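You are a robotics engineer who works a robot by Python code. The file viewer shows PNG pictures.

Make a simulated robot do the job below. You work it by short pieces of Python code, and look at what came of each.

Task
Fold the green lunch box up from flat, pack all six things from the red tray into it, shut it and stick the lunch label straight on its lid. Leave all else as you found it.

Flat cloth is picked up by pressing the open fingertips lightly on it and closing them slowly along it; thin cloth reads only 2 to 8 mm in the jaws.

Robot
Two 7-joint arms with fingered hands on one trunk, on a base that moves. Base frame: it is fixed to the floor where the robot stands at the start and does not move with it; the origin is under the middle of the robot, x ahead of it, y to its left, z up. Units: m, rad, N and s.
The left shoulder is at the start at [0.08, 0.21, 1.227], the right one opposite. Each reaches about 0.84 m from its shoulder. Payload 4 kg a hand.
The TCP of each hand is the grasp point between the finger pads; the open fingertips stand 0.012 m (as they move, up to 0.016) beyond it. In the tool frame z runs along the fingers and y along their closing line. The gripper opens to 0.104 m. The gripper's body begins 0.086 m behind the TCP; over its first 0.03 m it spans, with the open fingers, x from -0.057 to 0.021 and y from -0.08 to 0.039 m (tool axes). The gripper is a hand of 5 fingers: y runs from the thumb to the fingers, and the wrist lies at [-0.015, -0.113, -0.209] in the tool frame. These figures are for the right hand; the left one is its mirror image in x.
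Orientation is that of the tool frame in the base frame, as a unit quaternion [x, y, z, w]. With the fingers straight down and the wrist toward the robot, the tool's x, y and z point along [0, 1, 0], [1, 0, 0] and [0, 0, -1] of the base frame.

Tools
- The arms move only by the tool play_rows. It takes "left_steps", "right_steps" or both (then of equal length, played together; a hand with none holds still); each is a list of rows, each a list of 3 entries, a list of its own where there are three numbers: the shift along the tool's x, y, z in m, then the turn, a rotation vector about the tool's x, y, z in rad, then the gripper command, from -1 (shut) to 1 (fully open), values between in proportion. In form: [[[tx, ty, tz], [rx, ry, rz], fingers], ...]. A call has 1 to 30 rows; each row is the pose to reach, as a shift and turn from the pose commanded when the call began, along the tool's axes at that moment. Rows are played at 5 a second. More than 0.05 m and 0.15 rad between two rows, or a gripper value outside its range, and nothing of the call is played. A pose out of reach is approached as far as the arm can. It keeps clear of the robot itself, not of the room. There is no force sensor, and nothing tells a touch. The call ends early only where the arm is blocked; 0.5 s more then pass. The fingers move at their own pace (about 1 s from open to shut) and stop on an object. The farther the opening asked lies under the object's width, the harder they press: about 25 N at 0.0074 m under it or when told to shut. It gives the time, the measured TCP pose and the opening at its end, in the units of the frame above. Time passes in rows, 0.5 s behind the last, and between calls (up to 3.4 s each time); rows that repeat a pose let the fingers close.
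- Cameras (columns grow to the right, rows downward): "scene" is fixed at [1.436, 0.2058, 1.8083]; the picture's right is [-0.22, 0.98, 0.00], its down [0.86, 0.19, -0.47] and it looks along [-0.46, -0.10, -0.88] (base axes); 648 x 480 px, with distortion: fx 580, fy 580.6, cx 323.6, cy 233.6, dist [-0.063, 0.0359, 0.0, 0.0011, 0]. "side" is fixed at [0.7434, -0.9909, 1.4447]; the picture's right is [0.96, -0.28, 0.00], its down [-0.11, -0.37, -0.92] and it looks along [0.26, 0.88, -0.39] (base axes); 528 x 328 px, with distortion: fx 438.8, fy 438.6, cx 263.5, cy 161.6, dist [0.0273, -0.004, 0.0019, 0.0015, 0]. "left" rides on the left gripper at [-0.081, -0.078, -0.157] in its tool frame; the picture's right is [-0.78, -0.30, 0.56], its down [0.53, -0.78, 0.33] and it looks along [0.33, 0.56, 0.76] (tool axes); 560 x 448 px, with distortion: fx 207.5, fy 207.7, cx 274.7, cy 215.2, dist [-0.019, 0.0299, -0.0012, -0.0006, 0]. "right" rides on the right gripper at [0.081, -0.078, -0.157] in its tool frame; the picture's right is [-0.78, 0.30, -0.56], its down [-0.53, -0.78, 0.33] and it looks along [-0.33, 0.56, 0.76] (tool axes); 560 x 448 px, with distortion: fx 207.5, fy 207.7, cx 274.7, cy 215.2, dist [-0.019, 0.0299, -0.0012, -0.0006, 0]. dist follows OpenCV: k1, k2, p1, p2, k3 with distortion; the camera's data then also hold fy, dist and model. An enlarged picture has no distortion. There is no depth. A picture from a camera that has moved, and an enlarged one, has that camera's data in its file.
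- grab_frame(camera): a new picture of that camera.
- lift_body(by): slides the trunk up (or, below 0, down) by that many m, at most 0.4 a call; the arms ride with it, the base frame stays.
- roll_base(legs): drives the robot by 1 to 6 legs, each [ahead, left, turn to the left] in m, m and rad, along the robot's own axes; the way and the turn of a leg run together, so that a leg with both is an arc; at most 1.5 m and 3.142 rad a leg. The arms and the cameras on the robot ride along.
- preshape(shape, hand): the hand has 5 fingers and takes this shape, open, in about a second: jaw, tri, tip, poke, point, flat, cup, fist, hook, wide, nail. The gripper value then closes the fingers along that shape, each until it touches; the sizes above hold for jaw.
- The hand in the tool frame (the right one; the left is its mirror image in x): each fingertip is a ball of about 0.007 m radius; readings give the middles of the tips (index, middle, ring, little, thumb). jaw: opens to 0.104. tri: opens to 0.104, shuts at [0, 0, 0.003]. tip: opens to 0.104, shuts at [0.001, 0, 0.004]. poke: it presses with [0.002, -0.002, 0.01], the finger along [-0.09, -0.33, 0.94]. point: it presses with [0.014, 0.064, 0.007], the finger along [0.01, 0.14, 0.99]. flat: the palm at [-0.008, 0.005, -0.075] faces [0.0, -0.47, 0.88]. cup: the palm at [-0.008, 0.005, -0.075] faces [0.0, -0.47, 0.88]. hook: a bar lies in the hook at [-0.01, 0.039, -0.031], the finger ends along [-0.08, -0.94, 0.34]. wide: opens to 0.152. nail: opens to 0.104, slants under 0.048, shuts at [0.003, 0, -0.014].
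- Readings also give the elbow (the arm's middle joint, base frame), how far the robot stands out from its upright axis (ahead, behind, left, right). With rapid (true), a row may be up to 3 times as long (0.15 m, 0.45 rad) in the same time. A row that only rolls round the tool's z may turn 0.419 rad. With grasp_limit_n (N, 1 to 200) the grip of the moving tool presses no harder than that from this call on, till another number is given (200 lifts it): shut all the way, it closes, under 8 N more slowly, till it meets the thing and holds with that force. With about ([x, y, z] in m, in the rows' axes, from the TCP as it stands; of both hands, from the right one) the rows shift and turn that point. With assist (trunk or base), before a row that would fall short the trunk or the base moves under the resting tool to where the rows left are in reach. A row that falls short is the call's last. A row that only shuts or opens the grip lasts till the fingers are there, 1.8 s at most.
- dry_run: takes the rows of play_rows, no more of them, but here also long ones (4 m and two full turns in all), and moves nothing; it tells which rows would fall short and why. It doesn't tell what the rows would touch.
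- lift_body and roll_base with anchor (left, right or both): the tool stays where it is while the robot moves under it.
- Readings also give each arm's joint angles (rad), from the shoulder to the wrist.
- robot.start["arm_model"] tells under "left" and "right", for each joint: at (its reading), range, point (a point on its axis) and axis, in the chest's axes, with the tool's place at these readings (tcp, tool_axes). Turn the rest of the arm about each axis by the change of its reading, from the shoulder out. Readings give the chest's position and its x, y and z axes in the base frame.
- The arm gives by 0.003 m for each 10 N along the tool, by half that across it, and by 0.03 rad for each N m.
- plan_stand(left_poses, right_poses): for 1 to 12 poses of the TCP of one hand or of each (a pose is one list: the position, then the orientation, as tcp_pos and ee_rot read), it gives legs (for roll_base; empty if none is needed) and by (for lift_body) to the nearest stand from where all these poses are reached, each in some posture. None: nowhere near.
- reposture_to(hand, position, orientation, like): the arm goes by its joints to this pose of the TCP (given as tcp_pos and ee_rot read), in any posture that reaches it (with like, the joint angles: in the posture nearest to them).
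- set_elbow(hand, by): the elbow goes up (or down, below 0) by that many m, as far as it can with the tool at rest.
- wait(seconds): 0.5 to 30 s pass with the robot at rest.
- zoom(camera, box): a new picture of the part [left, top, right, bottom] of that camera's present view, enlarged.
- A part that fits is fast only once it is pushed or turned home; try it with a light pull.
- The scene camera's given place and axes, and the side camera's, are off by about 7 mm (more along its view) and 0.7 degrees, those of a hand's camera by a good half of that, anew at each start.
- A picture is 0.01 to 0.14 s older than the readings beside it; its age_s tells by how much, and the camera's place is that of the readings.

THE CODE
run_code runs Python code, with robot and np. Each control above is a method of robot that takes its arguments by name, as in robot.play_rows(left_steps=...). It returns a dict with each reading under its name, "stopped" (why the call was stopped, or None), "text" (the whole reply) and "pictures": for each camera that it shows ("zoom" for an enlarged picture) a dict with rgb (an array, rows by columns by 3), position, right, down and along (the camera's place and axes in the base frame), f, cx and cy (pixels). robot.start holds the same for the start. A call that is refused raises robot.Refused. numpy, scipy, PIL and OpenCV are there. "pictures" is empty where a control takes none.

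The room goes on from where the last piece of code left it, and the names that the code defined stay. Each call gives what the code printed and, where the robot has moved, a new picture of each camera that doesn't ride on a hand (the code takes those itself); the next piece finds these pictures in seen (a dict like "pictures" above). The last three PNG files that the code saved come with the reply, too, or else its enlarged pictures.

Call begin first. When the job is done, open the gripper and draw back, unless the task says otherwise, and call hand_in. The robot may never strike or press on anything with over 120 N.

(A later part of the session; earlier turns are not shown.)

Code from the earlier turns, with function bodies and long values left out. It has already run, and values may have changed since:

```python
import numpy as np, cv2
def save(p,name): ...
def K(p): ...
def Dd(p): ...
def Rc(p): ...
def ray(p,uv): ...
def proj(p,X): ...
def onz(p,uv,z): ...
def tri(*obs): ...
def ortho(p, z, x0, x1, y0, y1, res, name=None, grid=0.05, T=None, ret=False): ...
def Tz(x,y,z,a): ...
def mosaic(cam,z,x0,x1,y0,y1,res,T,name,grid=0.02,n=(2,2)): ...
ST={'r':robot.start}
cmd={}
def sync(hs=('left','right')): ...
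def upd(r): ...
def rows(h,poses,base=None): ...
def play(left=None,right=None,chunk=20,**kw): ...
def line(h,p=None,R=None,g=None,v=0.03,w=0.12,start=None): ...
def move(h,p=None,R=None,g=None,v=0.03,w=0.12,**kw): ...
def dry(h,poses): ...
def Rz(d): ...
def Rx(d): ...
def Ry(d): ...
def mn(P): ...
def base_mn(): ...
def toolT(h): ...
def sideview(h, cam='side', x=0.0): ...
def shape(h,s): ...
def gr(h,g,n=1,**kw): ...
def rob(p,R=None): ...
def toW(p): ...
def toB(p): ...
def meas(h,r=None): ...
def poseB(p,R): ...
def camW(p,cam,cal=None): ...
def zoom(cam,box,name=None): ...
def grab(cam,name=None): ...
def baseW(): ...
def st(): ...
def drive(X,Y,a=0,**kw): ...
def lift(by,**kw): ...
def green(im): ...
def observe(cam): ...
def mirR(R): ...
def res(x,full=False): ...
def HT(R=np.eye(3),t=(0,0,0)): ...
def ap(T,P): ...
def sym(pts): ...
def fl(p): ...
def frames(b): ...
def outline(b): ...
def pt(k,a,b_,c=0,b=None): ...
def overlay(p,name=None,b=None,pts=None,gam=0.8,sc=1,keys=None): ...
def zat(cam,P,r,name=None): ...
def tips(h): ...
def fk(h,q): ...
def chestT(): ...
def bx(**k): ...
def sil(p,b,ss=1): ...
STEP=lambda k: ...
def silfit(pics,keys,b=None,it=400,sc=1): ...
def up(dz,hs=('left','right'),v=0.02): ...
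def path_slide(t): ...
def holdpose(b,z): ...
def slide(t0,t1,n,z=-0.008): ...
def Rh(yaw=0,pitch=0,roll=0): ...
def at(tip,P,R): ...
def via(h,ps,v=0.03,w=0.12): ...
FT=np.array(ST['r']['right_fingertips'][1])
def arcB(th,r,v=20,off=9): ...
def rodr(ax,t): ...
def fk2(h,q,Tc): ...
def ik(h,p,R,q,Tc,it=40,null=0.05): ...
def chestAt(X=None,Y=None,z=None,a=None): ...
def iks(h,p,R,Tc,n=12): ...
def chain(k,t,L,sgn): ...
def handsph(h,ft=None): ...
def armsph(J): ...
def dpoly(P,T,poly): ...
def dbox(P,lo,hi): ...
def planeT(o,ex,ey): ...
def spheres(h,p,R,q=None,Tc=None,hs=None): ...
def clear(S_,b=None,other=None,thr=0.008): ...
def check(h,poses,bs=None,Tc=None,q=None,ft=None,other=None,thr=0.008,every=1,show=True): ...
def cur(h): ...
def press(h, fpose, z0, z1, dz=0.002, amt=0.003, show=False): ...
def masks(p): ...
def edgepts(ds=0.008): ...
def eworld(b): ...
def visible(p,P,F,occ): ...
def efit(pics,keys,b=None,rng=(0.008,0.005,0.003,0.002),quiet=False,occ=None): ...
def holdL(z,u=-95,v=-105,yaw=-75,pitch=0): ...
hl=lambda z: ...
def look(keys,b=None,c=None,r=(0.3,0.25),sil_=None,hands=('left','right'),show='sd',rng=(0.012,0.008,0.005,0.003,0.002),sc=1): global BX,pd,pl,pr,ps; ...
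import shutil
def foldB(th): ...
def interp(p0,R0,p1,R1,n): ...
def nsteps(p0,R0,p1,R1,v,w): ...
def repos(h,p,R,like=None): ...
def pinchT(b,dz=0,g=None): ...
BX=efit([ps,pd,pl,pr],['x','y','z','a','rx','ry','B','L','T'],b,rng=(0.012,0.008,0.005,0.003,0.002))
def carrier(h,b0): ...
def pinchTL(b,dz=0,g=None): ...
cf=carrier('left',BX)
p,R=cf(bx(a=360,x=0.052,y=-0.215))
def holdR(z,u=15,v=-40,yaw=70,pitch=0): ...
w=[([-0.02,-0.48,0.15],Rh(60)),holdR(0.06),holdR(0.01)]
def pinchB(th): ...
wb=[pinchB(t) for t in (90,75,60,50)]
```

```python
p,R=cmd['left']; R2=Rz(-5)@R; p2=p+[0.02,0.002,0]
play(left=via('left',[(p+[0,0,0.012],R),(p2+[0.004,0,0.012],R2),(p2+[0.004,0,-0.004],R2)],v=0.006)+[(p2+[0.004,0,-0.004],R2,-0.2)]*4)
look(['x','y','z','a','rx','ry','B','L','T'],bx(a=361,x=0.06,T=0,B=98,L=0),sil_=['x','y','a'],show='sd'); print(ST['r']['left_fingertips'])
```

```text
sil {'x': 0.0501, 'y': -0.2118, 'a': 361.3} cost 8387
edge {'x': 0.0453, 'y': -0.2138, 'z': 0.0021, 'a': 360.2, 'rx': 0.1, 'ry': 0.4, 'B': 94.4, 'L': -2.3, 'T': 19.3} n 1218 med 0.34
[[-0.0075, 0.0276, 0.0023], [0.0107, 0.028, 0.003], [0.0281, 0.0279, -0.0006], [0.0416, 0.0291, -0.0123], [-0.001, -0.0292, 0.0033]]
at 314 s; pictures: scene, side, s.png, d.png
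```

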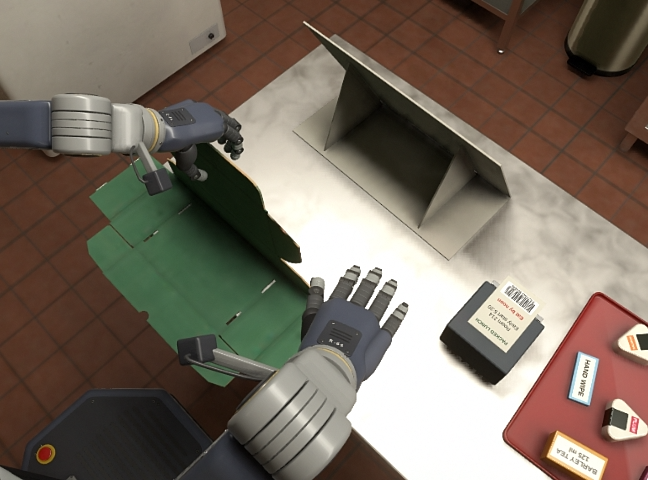

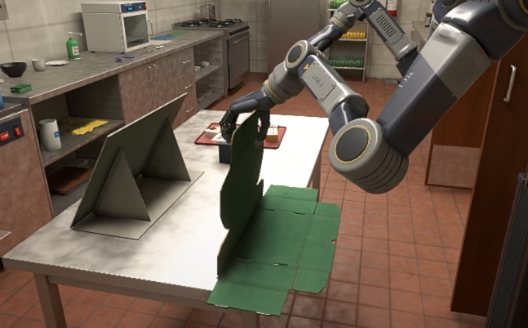

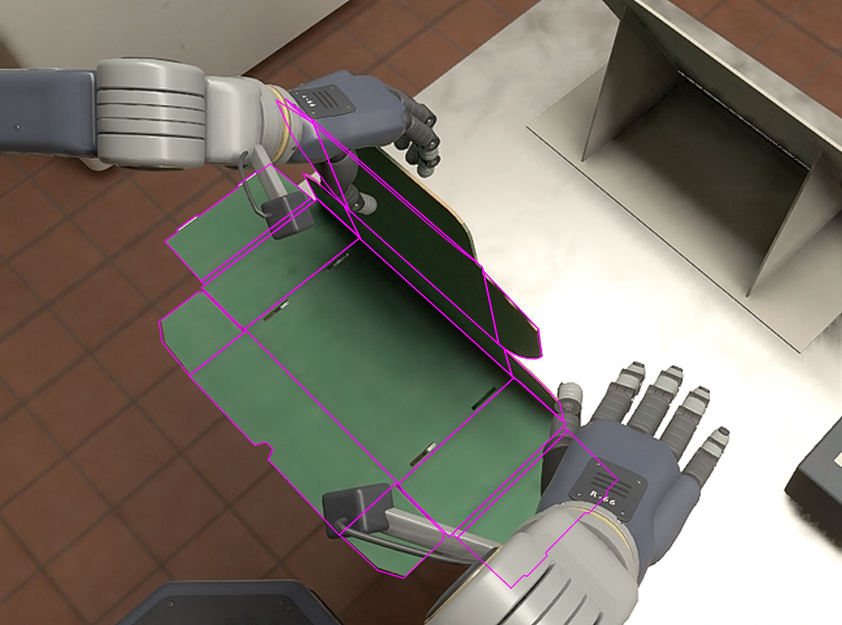

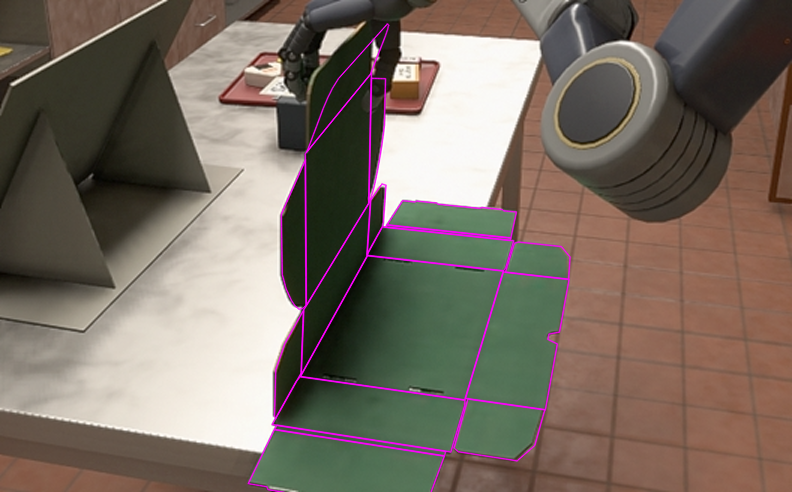

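```python
BX.update(z=0,rx=0,ry=0,T=0,a=BX['a']-360)
w=[([-0.04,-0.48,0.15],Rh(60)),holdR(0.05,18,-30)]
play(right=via('right',w)); sync(['right'])
zR=press('right',lambda z:holdR(z,18,-30),0.014,0.0)
p,R=cmd['left']
w=[(p+[0.06,0,-0.008],R,0.2),(p+[0.12,0,-0.02],Ry(-10)@R,0.2)]
print(dry('left',w))
play(left=via('left',w,v=0.012))
look(['B','L','T'],bx(B=75),sil_=['B','L'],show='d'); shutil.copy('d.png','d1.png')
play(left=via('left',[(p+[0.01,0,0.0],Ry(10)@R,0.6)],v=0.008))
look(['x','y','a','B','L','T'],bx(B=90,L=-3,T=0),show='d')
```

```text
press right aim 0.0 lag 4.6 tips z [10.6  9.1  9.9 17.7 30.8]
every row is in reach
left fingertips at the last pose, as now bent (base frame): [[0.853, 0.019, 1.08], [0.842, 0.005, 1.08], [0.833, -0.009, 1.084], [0.826, -0.021, 1.096], [0.892, -0.019, 1.063]]
sil {'B': 69.9, 'L': -3.1} cost 3106
edge {'B': 69.6, 'L': -3.1, 'T': 1.5} n 1217 med 0.3
edge {'x': 0.0449, 'y': -0.2135, 'a': 0.2, 'B': 85.1, 'L': -1.5, 'T': 1.9} n 1178 med 0.35
at 331 s; pictures: scene, side, d1.png, d.png
```

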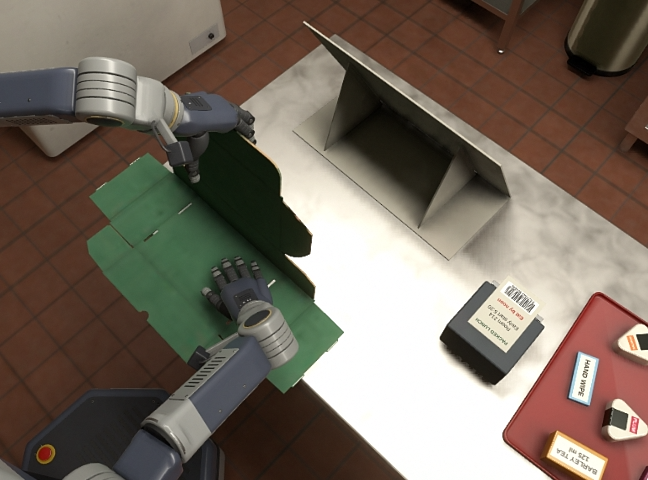

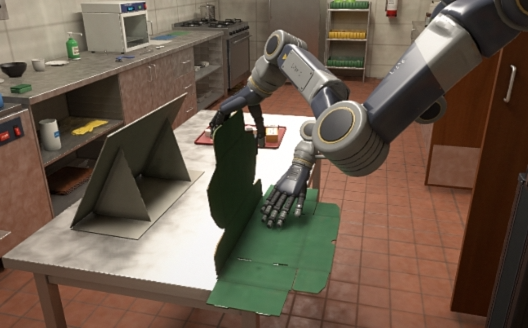

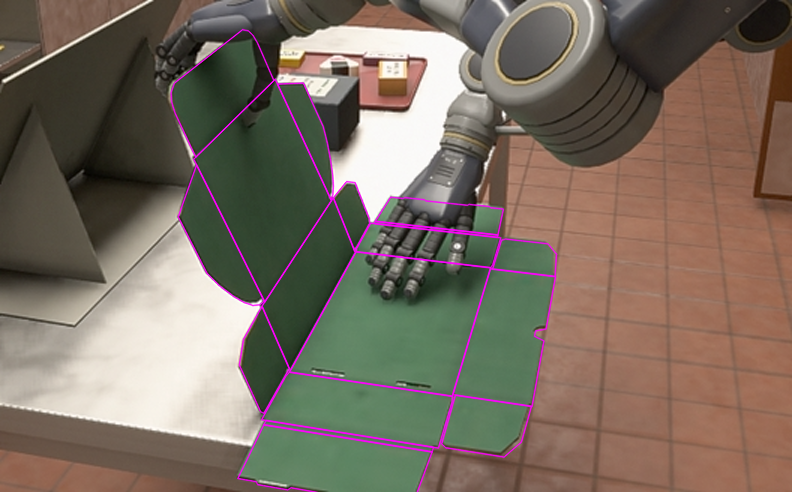

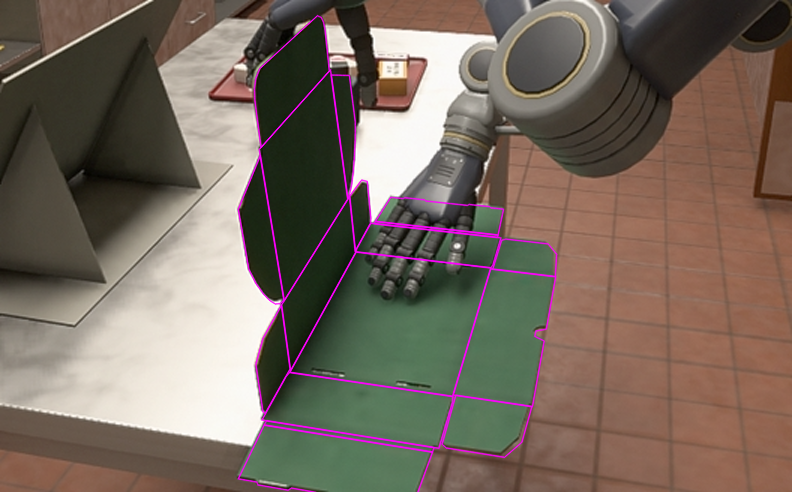

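```python
JAW={'right':np.array([[0.006,0.0581,0.0029],[-0.0111,0.0587,0.0042],[-0.0286,0.0593,0.0004],[-0.0425,0.058,-0.0193],[-0.0002,-0.0586,0.0024]])}
JAW['left']=JAW['right']*[-1,1,1]
FLAT={'right':np.array([[0.0114,0.0961,-0.0251],[-0.0109,0.1064,-0.0204],[-0.0334,0.0971,-0.0235],[-0.055,0.0735,-0.0327],[0.0398,0.057,-0.0468]])}; FLAT['left']=FLAT['right']*[-1,1,1]
def holdJ(z,u,v,yaw,pitch=0,roll=0):
    P=pt('base',u,v); P[2]=z; return (P,Rh(BX['a']+yaw,pitch,roll))
def foldF(th,r=57,v=30):
    R=Rh(-25,np.interp(th,[0,45,90,140],[42,35,22,8])); return at(FLAT['left'][1],pt('F',r,-v,-9,b=bx(F=th)),R)
tt=[-20,0,45,90,115,137]
for X,Y,z in ((-0.50,-0.22,0.42),(-0.53,-0.22,0.38)):
    Tc=chestAt(X,Y,z,0); print(X,Y,z)
    hp=holdJ(0.013,10,-35,80); q=check('right',[hp],bx(F=137),Tc=Tc,ft=JAW['right'],thr=0.015); oth=spheres('right',*hp,q=q,Tc=Tc,hs=handsph('right',JAW['right']))
    o=iks('left',*foldF(0),Tc,8); o.sort(key=lambda a:-a[0]); print([(a,np.round(q,1)) for a,q,e in o[:3]])
    check('left',[foldF(t) for t in tt],[bx(F=max(t,0)) for t in tt],Tc=Tc,q=o[0][1],ft=FLAT['left'],other=oth,thr=0.006)
```

```text
-0.5 -0.22 0.42
0 [ 0.055 -0.249  0.013]  q [ 0.3  0.9 -0.9  0.9  1.2 -1.2 -1.1] elb [-0.22 -0.5   0.22] {'index-table': 2, 'middle-table': 1, 'ring-table': 5, 'thumb-table': 3, 'index-base': 0, 'middle-base': -1, 'ring-base': 3, 'thumb-base': 1, 'thumb-F': 11, 'little-B': 11, 'little-L': 15}
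[(0.67, array([-0.9, -0.5,  0.1,  1.4,  0.6,  0.6, -0.4])), (0.66, array([-0.2, -0.5, -0.1,  1.3, -0.2,  0.5,  0.1])), (0.65, array([-1.1, -0.5,  0.1,  1.3,  0.9,  0.7, -0.6]))]
0 [-0.149 -0.166 -0.113]  q [-0.9 -0.4  0.1  1.3  0.6  0.6 -0.4] elb [-0.52  0.1   0.16] {}
1 [-0.155 -0.166 -0.094]  q [-0.8 -0.5  0.1  1.3  0.6  0.6 -0.4] elb [-0.53  0.11  0.16] {'index-F': 4, 'middle-F': 0, 'ring-F': 4}
2 [-0.154 -0.162 -0.043]  q [-0.6 -0.6  0.   1.7  0.7  0.2 -0.7] elb [-0.57  0.09  0.18] {'middle-F': 0, 'ring-F': 1}
3 [-0.13  -0.155 -0.001]  q [ 0.2 -0.5 -0.3  1.9  0.4 -0.5 -0.7] elb [-0.59 -0.03  0.17] {'middle-F': 0, 'ring-F': -1}
4 [-0.111 -0.152  0.009]  q [ 0.3 -0.4 -0.5  2.   0.2 -0.8 -0.5] elb [-0.55 -0.04  0.15] {'middle-F': 0, 'ring-F': 0}
5 [-0.096 -0.15   0.01 ]  q [ 0.4 -0.3 -0.6  1.9  0.1 -1.  -0.3] elb [-0.51 -0.03  0.13] {'middle-F': 0, 'ring-F': 1}
-0.53 -0.22 0.38
0 [ 0.055 -0.249  0.013]  q [ 0.2  1.  -0.9  0.8  1.3 -1.2 -1.1] elb [-0.22 -0.5   0.2 ] {'index-table': 2, 'middle-table': 1, 'ring-table': 5, 'thumb-table': 3, 'index-base': 0, 'middle-base': -1, 'ring-base': 3, 'thumb-base': 1, 'thumb-F': 11, 'little-B': 11, 'little-L': 15}
[(0.67, array([-0.3, -0.5, -0.1,  1.5, -0.2,  0.4,  0.2])), (0.66, array([-0.9, -0.5,  0.2,  1.5,  0.7,  0.4, -0.5])), (0.61, array([ 0.4, -0.5, -0.3,  1.5,  2. , -0.6, -2.4]))]
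0 [-0.149 -0.166 -0.113]  q [-0.3 -0.4 -0.1  1.4 -0.2  0.4  0.2] elb [-0.59  0.03  0.12] {}
1 [-0.155 -0.166 -0.094]  q [-0.3 -0.5 -0.1  1.5 -0.2  0.4  0.2] elb [-0.6   0.04  0.12] {'index-F': 4, 'middle-F': 0, 'ring-F': 4}
2 [-0.154 -0.162 -0.043]  q [-0.5 -0.5  0.   1.8 -0.3 -0.   0.3] elb [-0.6   0.07  0.13] {'middle-F': 0, 'ring-F': 1}
3 [-0.13  -0.155 -0.001]  q [-0.9 -0.4  0.4  2.  -0.  -0.6  0.2] elb [-0.54  0.09  0.11] {'middle-F': 0, 'ring-F': -1}
4 [-0.111 -0.152  0.009]  q [-1.  -0.2  0.6  2.   0.1 -0.9  0. ] elb [-0.51  0.06  0.09] {'middle-F': 0, 'ring-F': 0}
5 [-0.096 -0.15   0.01 ]  q [-1.  -0.1  0.7  2.   0.1 -1.1 -0.1] elb [-0.48  0.01  0.08] {'middle-F': 0, 'ring-F': 1}
at 331 s; pictures: none, as the robot has not moved
```

```python
p,R=cmd['left']
play(left=via('left',[(p+[0,0,0.085],R,1.0),([-0.02,-0.05,0.34],Rh(-15),1.0)]),right=via('right',[(cmd['right'][0]+[0,0,0.04],cmd['right'][1]),([-0.06,-0.42,0.2],Rh(60)),([-0.02,-0.45,0.33],Rh(55))]))
drive(-0.52,-0.22,0); lift(-0.2)
shape('right','jaw');shape('left','flat'); st()
look(['x','y','a','B','L','T'],show='')
def foldF(th,r=56,v=30):
    R=Rh(-30,np.interp(th,[0,45,90,140],[24,24,18,6])); return at(FLAT['left'][1],pt('F',r,-v,-9,b=bx(F=th)),R)
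hp=lambda z: holdJ(z,12,-35,80)
wr=[(hp(0.13)[0]+[-0.04,-0.05,0],hp(0)[1]),hp(0.10),hp(0.014)]
q=check('right',wr,thr=0.015); oth=spheres('right',*hp(0.014),q=q); print(dry('right',wr))
f0=foldF(-25); wl=[(f0[0]+[-0.06,0.02,0.1],f0[1]),(f0[0]+[-0.05,0.02,0],f0[1]),f0]
tt=[0,20,45,70,90,115,137]
q=check('left',wl,other=oth); check('left',[foldF(t) for t in tt],[bx(F=t) for t in tt],q=q,other=oth,thr=0.004); print(dry('left',wl+[foldF(t) for t in tt]))
```

```text
base [-0.5179 -0.2248  0.0836] [0.497, 0.27, 0.44, 0.426]
t 341.4 base [-0.5174 -0.2248  0.0836] chest z 0.373
left [-0.1201 -0.0488  0.1379] err [ 0.4 -0.  -0.5] rot 0.003 open 0.0001 q [ 1.04  0.65 -1.18  2.28  0.59 -1.75  0.36] elb [-0.37  0.15  0.13]
right [-0.116  -0.4485  0.129 ] err [ 1.  -0.9 -0.5] rot 0.003 open 0.095 q [ 1.09  0.61 -0.83  1.99  1.12 -1.83 -0.62] elb [-0.38 -0.58  0.12]
edge {'x': 0.0456, 'y': -0.214, 'a': 0.1, 'B': 86.5, 'L': -3.1, 'T': 2.8} n 1599 med 0.48
0 [ 0.018 -0.299  0.13 ]  q [ 0.3  0.9 -0.6  1.3  1.1 -1.7 -0.9] elb [-0.22 -0.51  0.18] {}
1 [ 0.058 -0.249  0.1  ]  q [ 0.2  1.  -0.7  1.   1.1 -1.5 -0.9] elb [-0.2  -0.49  0.2 ] {}
2 [ 0.058 -0.249  0.014]  q [ 0.2  0.9 -0.7  0.9  1.1 -1.3 -1.1] elb [-0.22 -0.48  0.18] {'index-table': 4, 'middle-table': 2, 'ring-table': 6, 'thumb-table': 5, 'index-base': 2, 'middle-base': 0, 'ring-base': 4, 'thumb-base': 3, 'little-B': 7, 'palm-L': 13, 'little-L': 11}
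every row is in reach
right fingertips at the last pose, as now bent (base frame): [[1.005, -0.116, 0.861], [0.992, -0.106, 0.859], [0.979, -0.094, 0.863], [0.969, -0.083, 0.882], [1.078, -0.023, 0.862]]
0 [-0.223 -0.129  0.007] IKERR 0.104 q [ 1.6  1.1 -2.5  2.3 -0.7 -0.6  1.4] elb [-0.46  0.26  0.24] {}
1 [-0.213 -0.129 -0.093] IKERR 0.154 q [ 1.8  0.9 -2.5  1.9 -1.  -0.4  1.5] elb [-0.51  0.22  0.19] {}
2 [-0.163 -0.149 -0.093] IKERR 0.054 q [ 1.5  0.7 -2.5  1.8 -0.9 -0.5  1.6] elb [-0.43  0.21  0.16] {}
0 [-0.172 -0.149 -0.07 ] IKERR 0.071 q [ 1.5  0.8 -2.5  1.9 -0.9 -0.5  1.5] elb [-0.44  0.21  0.17] {'middle-F': -3, 'ring-F': -3, 'little-F': -3}
1 [-0.172 -0.149 -0.05 ] IKERR 0.046 q [ 1.4  0.9 -2.5  2.  -0.8 -0.6  1.5] elb [-0.41  0.23  0.2 ] {'middle-F': 4, 'ring-F': 3, 'little-F': 3}
2 [-0.162 -0.149 -0.028] IKERR 0.018 q [ 1.3  0.9 -2.5  2.  -0.7 -0.7  1.5] elb [-0.4   0.23  0.21] {'middle-F': 4, 'ring-F': 1}
3 [-0.147 -0.147 -0.006]  q [ 1.2  1.  -2.5  2.1 -0.5 -0.8  1.5] elb [-0.35  0.24  0.23] {'middle-F': 3, 'ring-F': -1}
4 [-0.13  -0.146  0.005]  q [ 1.   1.2 -2.4  2.1 -0.3 -0.8  1.6] elb [-0.3   0.23  0.27] {'middle-F': 2, 'ring-F': -2}
5 [-0.11  -0.144  0.013]  q [ 0.8  1.4 -2.3  2.1 -0.  -0.8  1.6] elb [-0.24  0.21  0.34] {'middle-F': 1, 'ring-F': -3}
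6 [-0.094 -0.142  0.013]  q [ 0.7  1.5 -2.3  2.   0.2 -0.7  1.6] elb [-0.22  0.19  0.37] {'middle-F': 0, 'ring-F': -2}
every row is in reach
left fingertips at the last pose, as now bent (base frame): [[1.08, -0.153, 0.895], [1.054, -0.154, 0.895], [1.039, -0.171, 0.898], [1.033, -0.205, 0.904], [1.123, -0.174, 0.916]]
at 344 s; pictures: scene, side, 664_zoom.png, 666_zoom.png
```

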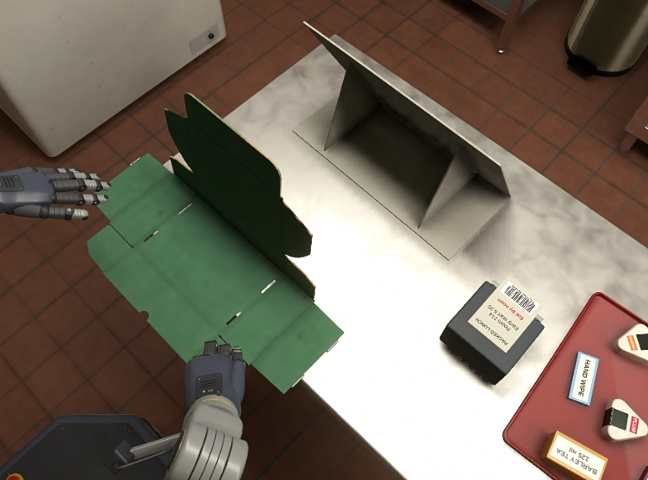

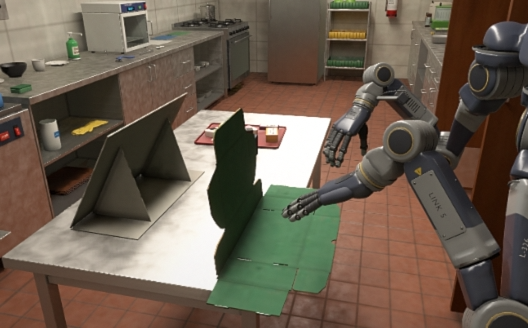

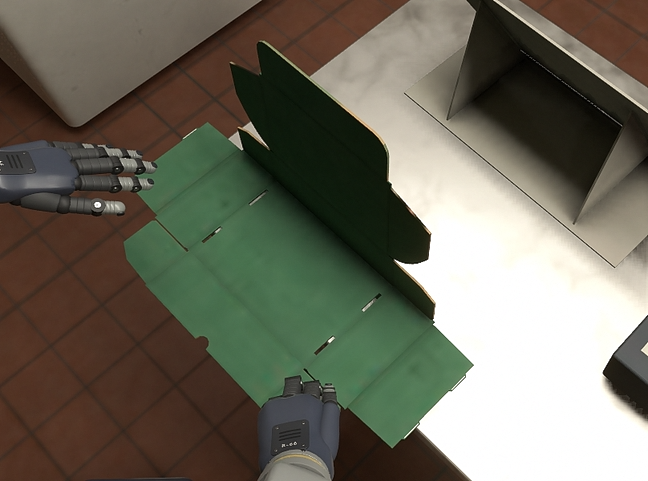

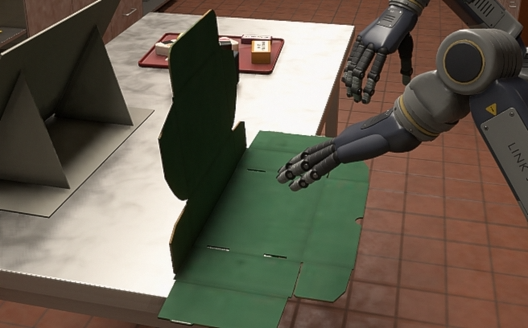

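```python
def foldF(th,r=52,v=20):
    R=Rh(-42,np.interp(th,[0,45,90,140],[26,26,20,8])); return at(FLAT['left'][1],pt('F',r,-v,-12,b=bx(F=th)),R)
f0=foldF(-22); wl=[(f0[0]+[-0.048,0.0,0.1],f0[1]),(f0[0]+[-0.048,0.0,0],f0[1]),f0]
q=check('left',wl,other=oth); check('left',[foldF(t) for t in tt],[bx(F=t) for t in tt],q=q,other=oth,thr=0.004); print(dry('left',wl+[foldF(t) for t in tt]))
```

```text
0 [-0.197 -0.144  0.005] IKERR 0.029 q [ 1.7  1.  -2.5  2.1 -0.4 -0.3  1. ] elb [-0.48  0.25  0.22] {}
1 [-0.197 -0.144 -0.095] IKERR 0.079 q [ 1.8  0.8 -2.5  1.8 -1.4 -0.1  1.8] elb [-0.5   0.21  0.18] {}
2 [-0.149 -0.144 -0.095]  q [ 1.6  0.8 -2.5  1.7 -1.2 -0.1  1.7] elb [-0.46  0.2   0.17] {}
0 [-0.157 -0.144 -0.076] IKERR 0.003 q [ 1.6  0.8 -2.5  1.8 -1.1 -0.2  1.6] elb [-0.45  0.22  0.18] {'middle-F': -2, 'ring-F': -3, 'little-F': -7}
1 [-0.158 -0.144 -0.057]  q [ 1.5  0.9 -2.5  1.9 -1.  -0.2  1.6] elb [-0.43  0.24  0.2 ] {'little-F': 2}
2 [-0.15  -0.144 -0.036]  q [ 1.3  1.  -2.5  1.9 -0.9 -0.3  1.7] elb [-0.39  0.25  0.23] {'ring-F': 1}
3 [-0.137 -0.142 -0.014]  q [ 1.1  1.2 -2.5  2.  -0.7 -0.5  1.8] elb [-0.32  0.25  0.28] {'ring-F': -2, 'little-F': 3}
4 [-0.122 -0.14  -0.003]  q [ 1.   1.3 -2.4  2.  -0.6 -0.5  1.8] elb [-0.29  0.24  0.32] {'ring-F': -4, 'little-F': 2}
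5 [-0.103 -0.136  0.008]  q [ 0.8  1.5 -2.4  2.  -0.3 -0.5  1.8] elb [-0.24  0.22  0.37] {'middle-F': 4, 'ring-F': -4, 'little-F': 2}
6 [-0.087 -0.134  0.009]  q [ 0.7  1.6 -2.4  1.9 -0.  -0.4  1.7] elb [-0.22  0.19  0.4 ] {'middle-F': 2, 'ring-F': -3}
every row is in reach
left fingertips at the last pose, as now bent (base frame): [[1.089, -0.152, 0.894], [1.063, -0.148, 0.894], [1.046, -0.162, 0.897], [1.032, -0.193, 0.902], [1.127, -0.183, 0.914]]
at 346 s; pictures: scene, side
```

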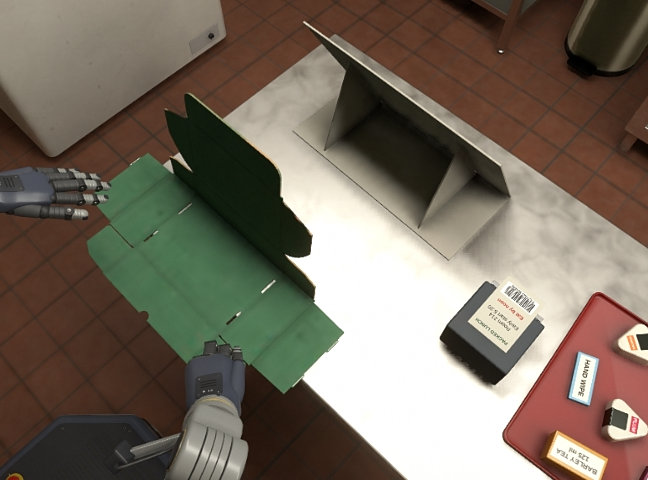

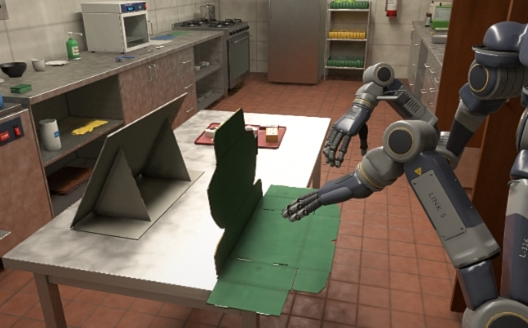

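```python
play(right=via('right',wr[:2])); sync(['right'])
zR=press('right',hp,0.02,0.004,amt=0.0025)
play(left=via('left',wl[:2])); st(); sync(['left'])
print(dry('left',wl[2:]+[foldF(t) for t in tt]))
play(left=via('left',wl[2:],v=0.015)); print(tips('left'))
look([],show='sd')
```

```text
press right aim 0.01 lag 3.7 tips z [11.7 10.1 13.7 32.9 12. ]
t 360.0 base [-0.5174 -0.2248  0.0836] chest z 0.372
left [-0.1983 -0.1438 -0.0968] err [-1.4  0.5 -2.2] rot 0.005 open 0.0001 q [ 0.34 -0.58 -0.1   1.78  1.2  -0.88 -1.68] elb [-0.61 -0.07  0.14]
right [ 0.0591 -0.2492  0.0134] err [ 1.4 -0.1  3.4] rot 0.014 open 0.0949 q [ 0.23  0.93 -0.84  0.94  1.2  -1.28 -1.04] elb [-0.22 -0.5   0.19]
every row is in reach
left fingertips at the last pose, as now bent (base frame): [[1.089, -0.151, 0.896], [1.063, -0.146, 0.897], [1.046, -0.16, 0.9], [1.032, -0.192, 0.905], [1.127, -0.181, 0.916]]
[[-0.1021 -0.2028 -0.0329]
 [-0.0777 -0.1935 -0.0283]
 [-0.0694 -0.1723 -0.0282]
 [-0.0758 -0.138  -0.0314]
 [-0.1527 -0.195  -0.0266]]
at 362 s; pictures: scene, side, s.png, d.png
```

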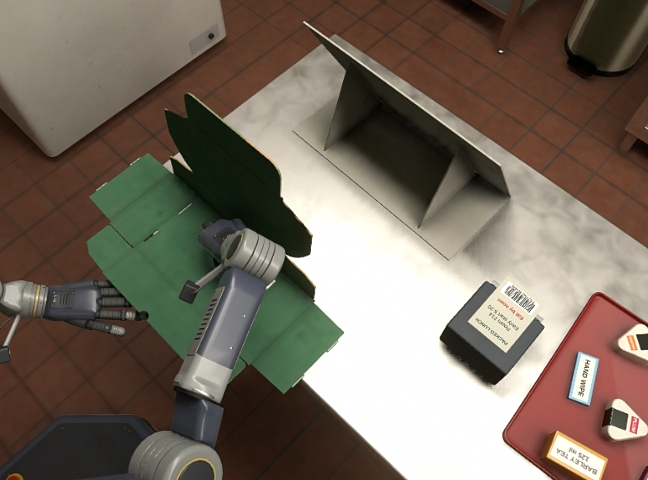

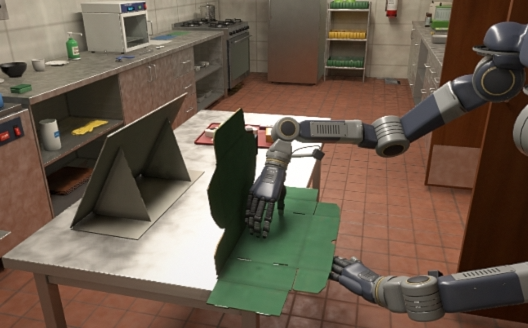

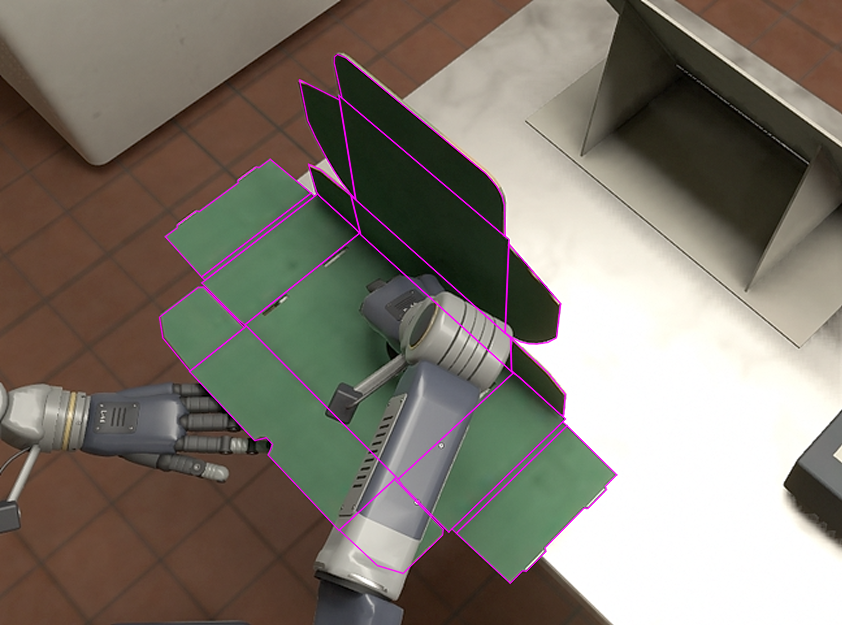

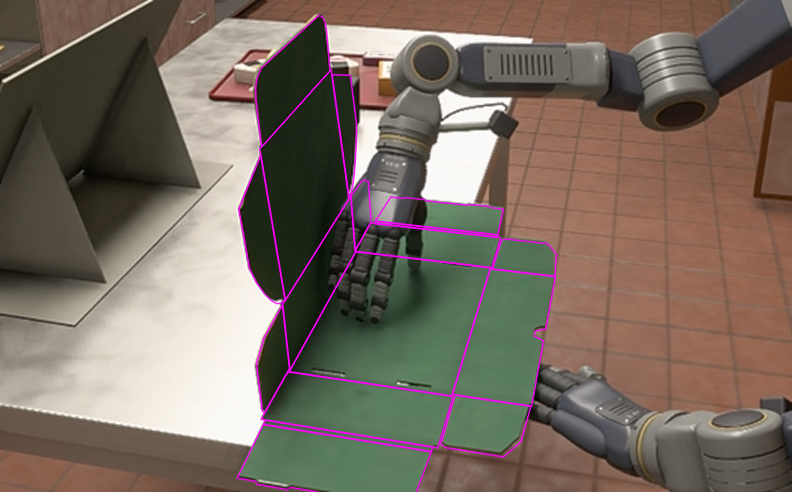

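```python
play(left=via('left',[foldF(t) for t in np.arange(-10,123,6)],v=0.015)); st()
look(['F','x','y','a'],bx(F=125),show='sd',r=(0.22,0.2)); shutil.copy('d.png','d1.png')
play(left=via('left',[foldF(t) for t in np.arange(114,50,-8)],v=0.015))
look(['F','x','y','a'],bx(F=82),sil_=['F'],show='sd',r=(0.22,0.2))
```

```text
t 369.6 base [-0.5174 -0.2249  0.0836] chest z 0.372
left [-0.0976 -0.1369  0.014 ] err [-0.2 -1.4  5.2] rot 0.02 open 0.0001 q [ 0.3  -0.08 -0.32  1.98  0.54 -1.23 -0.74] elb [-0.48 -0.02  0.07]
right [ 0.0578 -0.2499  0.0141] err [ 0.2 -0.9  4.1] rot 0.017 open 0.1016 q [ 0.24  0.94 -0.87  0.95  1.22 -1.27 -1.04] elb [-0.22 -0.5   0.19]
edge {'F': 115.5, 'x': 0.0466, 'y': -0.209, 'a': 0.3} n 377 med 0.45
sil {'F': 89.6} cost 40497
edge {'F': 88.2, 'x': 0.0449, 'y': -0.207, 'a': -1.7} n 438 med 0.41
at 372 s; pictures: scene, side, d1.png, s.png, d.png
```

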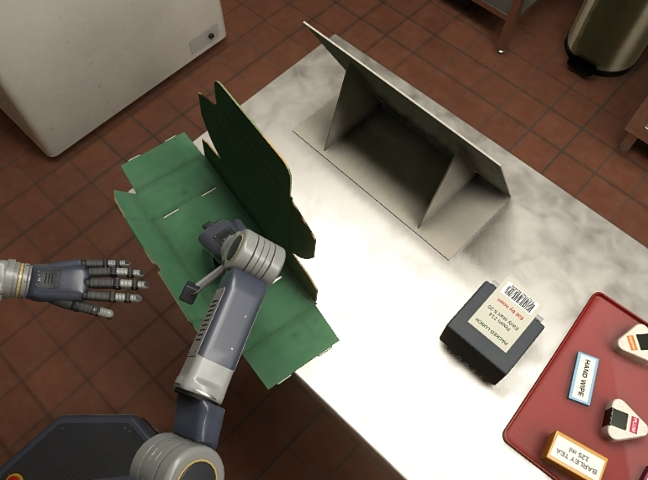

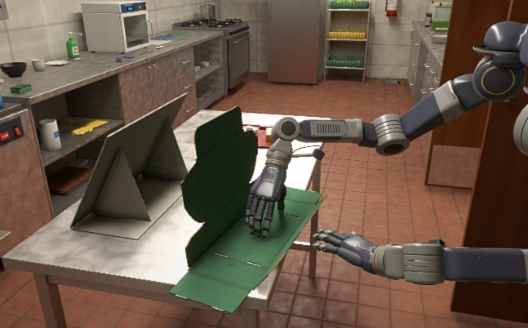

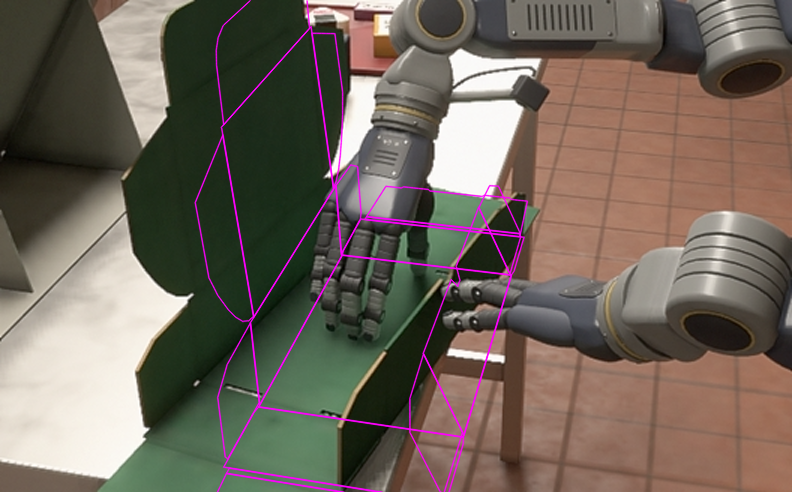

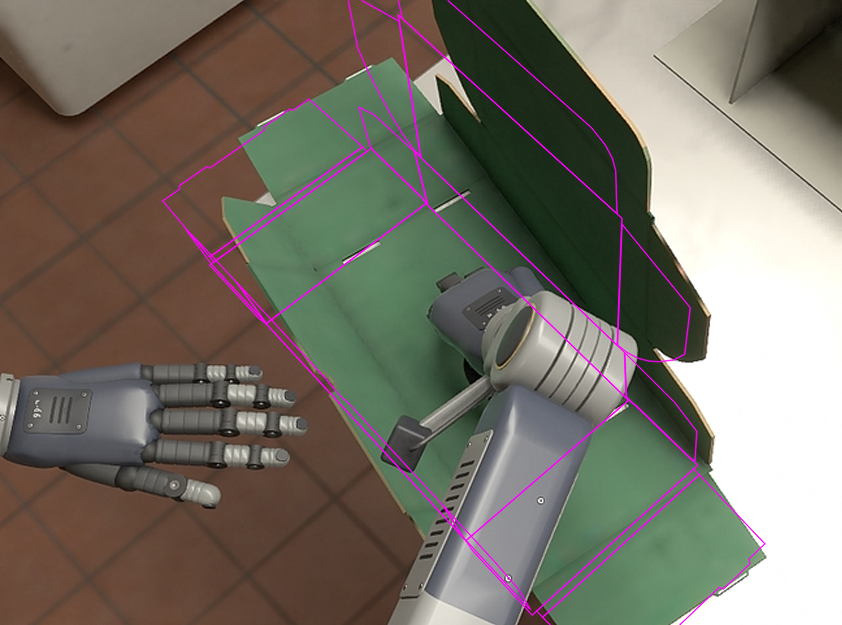

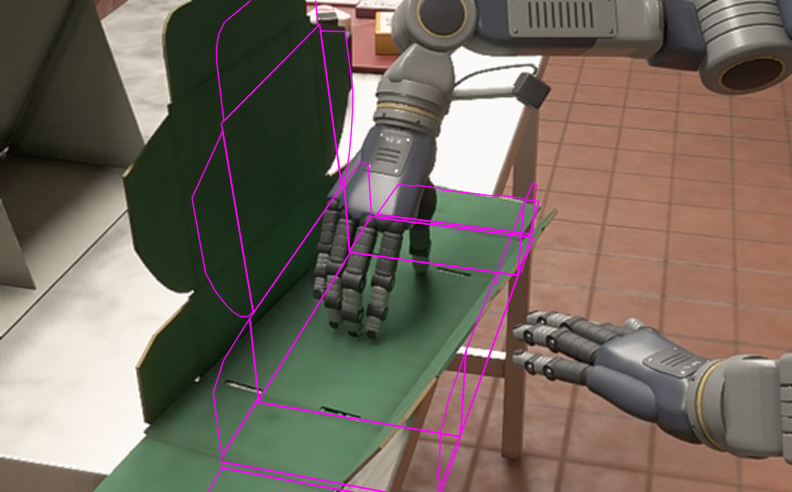

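```python
look(['x','y','a','F','B','L'],bx(x=0.065,y=-0.22,a=-12,F=55,B=86,L=-2,T=0),sil_=['x','y','a','F'],show='sdl',r=(0.3,0.22)); print(tips('right'))
```

```text
sil {'x': 0.0798, 'y': -0.2068, 'a': -10.7, 'F': 56.5} cost 3016
edge {'x': 0.0819, 'y': -0.2082, 'a': -10.6, 'F': 53.3, 'B': 86.7, 'L': -1.2} n 1101 med 0.39
[[ 0.0609 -0.1904  0.012 ]
 [ 0.0776 -0.1927  0.0105]
 [ 0.0948 -0.1954  0.0139]
 [ 0.1091 -0.2006  0.0331]
 [ 0.0479 -0.3076  0.0104]]
at 372 s; pictures: s.png, d.png, l.png
```

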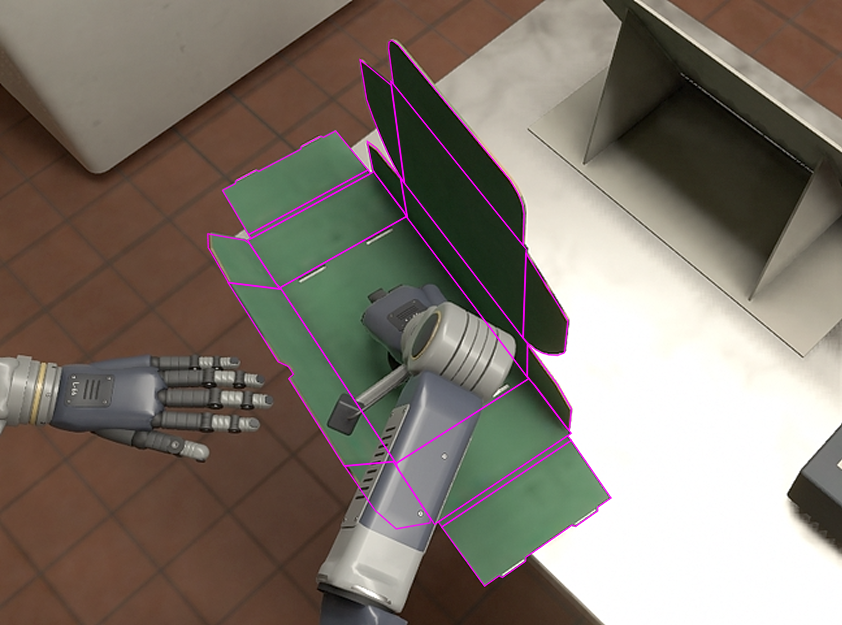

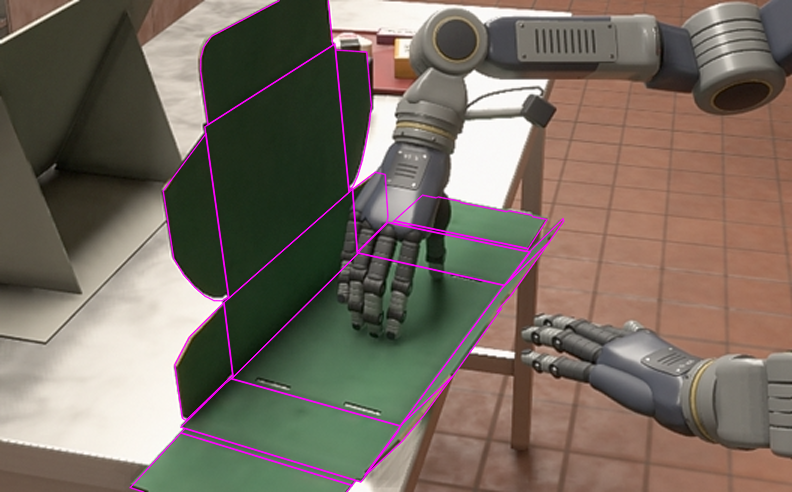

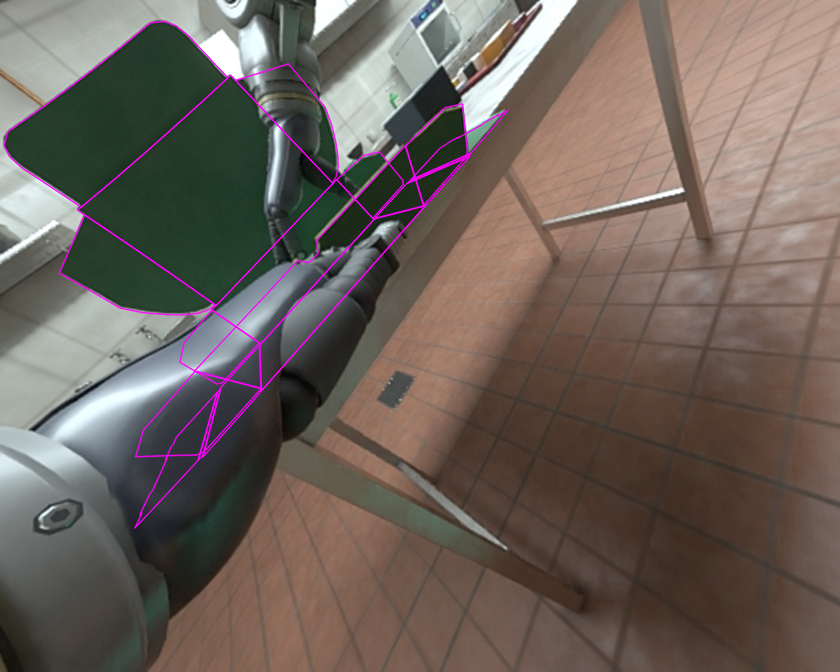

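```python
up(0.025,('right',)); sync(['right'])
hp=lambda z: holdJ(z,10,-10,85)
def foldF(th,r=56,v=0):
    R=Rh(BX['a']-25,np.interp(th,[0,45,90,140],[26,26,20,8])); return at(FLAT['left'][1],pt('F',r,-v,-10,b=bx(F=th)),R)
q=check('right',[hp(0.04),hp(0.012)],bx(F=135),thr=0.01); oth=spheres('right',*hp(0.012),q=q); print(dry('right',[hp(0.04),hp(0.005)]))
tt=[35,60,90,115,130]
check('left',[foldF(t) for t in tt],[bx(F=max(t,53)) for t in tt],other=oth,thr=0.004); print(dry('left',[foldF(t) for t in tt]))
move('right',*hp(0.035)); zR=press('right',hp,0.018,-0.002,dz=0.003,amt=0.007); st()
```

```text
0 [ 0.09 -0.22  0.04]  q [ 0.1  1.1 -0.8  0.8  1.2 -1.2 -0.9] elb [-0.19 -0.48  0.21] {}
1 [ 0.09  -0.22   0.012]  q [ 0.1  1.  -0.8  0.7  1.2 -1.2 -1. ] elb [-0.19 -0.47  0.21] {'index-table': 2, 'middle-table': 0, 'ring-table': 4, 'thumb-table': 1, 'index-base': 0, 'middle-base': -2, 'ring-base': 2, 'thumb-base': -1}
every row is in reach
right fingertips at the last pose, as now bent (base frame): [[0.956, -0.121, 0.854], [0.944, -0.109, 0.852], [0.933, -0.096, 0.856], [0.924, -0.084, 0.875], [1.038, -0.036, 0.854]]
0 [-0.123 -0.143 -0.04 ]  q [ 0.4 -0.4 -0.3  1.9  0.9 -0.8 -1.2] elb [-0.57 -0.06  0.11] {}
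1 [-0.111 -0.144 -0.017]  q [ 0.4 -0.3 -0.3  1.9  0.7 -0.9 -1. ] elb [-0.55 -0.05  0.1 ] {'middle-F': 1, 'ring-F': 0}
2 [-0.088 -0.147  0.001]  q [ 0.4 -0.2 -0.4  1.9  0.6 -1.  -0.8] elb [-0.51 -0.04  0.08] {'middle-F': 1, 'ring-F': 0}
3 [-0.068 -0.148  0.01 ]  q [ 0.4 -0.  -0.5  1.9  0.4 -1.1 -0.6] elb [-0.47 -0.01  0.08] {'middle-F': 1, 'ring-F': 1}
4 [-0.056 -0.149  0.011]  q [ 0.4  0.1 -0.5  1.9  0.4 -1.2 -0.5] elb [-0.44 -0.    0.07] {'middle-F': 1, 'ring-F': 1}
every row is in reach
left fingertips at the last pose, as now bent (base frame): [[1.06, -0.127, 0.901], [1.036, -0.123, 0.902], [1.019, -0.14, 0.905], [1.009, -0.172, 0.91], [1.103, -0.152, 0.92]]
press right aim 0.003 lag 9.8 tips z [12.4 11.3 14.5 33.6  9.5]
t 378.0 base [-0.5174 -0.2248  0.0836] chest z 0.374
left [-0.1441 -0.1388 -0.0209] err [-0.7 -0.5  2.7] rot 0.004 open 0.0001 q [ 0.38 -0.41 -0.2   1.96  0.89 -1.01 -1.24] elb [-0.57 -0.06  0.11]
right [ 0.0902 -0.2198  0.0127] err [0.4 0.  9.7] rot 0.034 open 0.0955 q [ 0.11  1.   -0.81  0.77  1.2  -1.16 -0.99] elb [-0.2  -0.47  0.2 ]
at 378 s; pictures: scene, side
```

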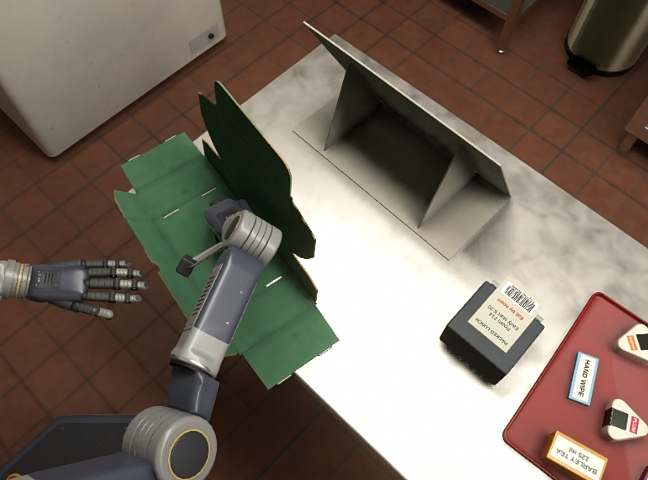

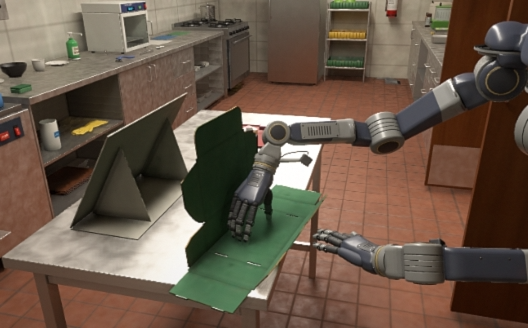

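```python
play(left=via('left',[foldF(t) for t in np.arange(38,129,6)],v=0.015)); st()
look(['F','x','y','a'],bx(F=125),sil_=['x','y','a','F'],show='d',r=(0.3,0.2)); shutil.copy('d.png','d1.png')
play(left=via('left',[foldF(t) for t in np.arange(120,55,-8)],v=0.015))
look(['F','x','y','a'],bx(F=82),sil_=['F'],show='sd',r=(0.3,0.2))
```

```text
t 382.4 base [-0.5174 -0.2248  0.0836] chest z 0.375
left [-0.0576 -0.1484  0.0147] err [0.3 0.6 3.5] rot 0.01 open 0.0001 q [ 0.34  0.06 -0.5   1.88  0.39 -1.17 -0.47] elb [-0.44 -0.    0.07]
right [ 0.092  -0.2215  0.0124] err [ 2.2 -1.7  9.4] rot 0.028 open 0.0926 q [ 0.1   1.   -0.81  0.76  1.2  -1.16 -0.99] elb [-0.19 -0.47  0.2 ]
sil {'x': 0.0842, 'y': -0.2067, 'a': -11.1, 'F': 130.2} cost 2991
edge {'F': 121.1, 'x': 0.0837, 'y': -0.2063, 'a': -11.0} n 980 med 0.33
sil {'F': 128.5} cost 3038
edge {'F': 128.2, 'x': 0.0843, 'y': -0.2066, 'a': -11.0} n 962 med 0.36
at 388 s; pictures: scene, side, d1.png, s.png, d.png
```

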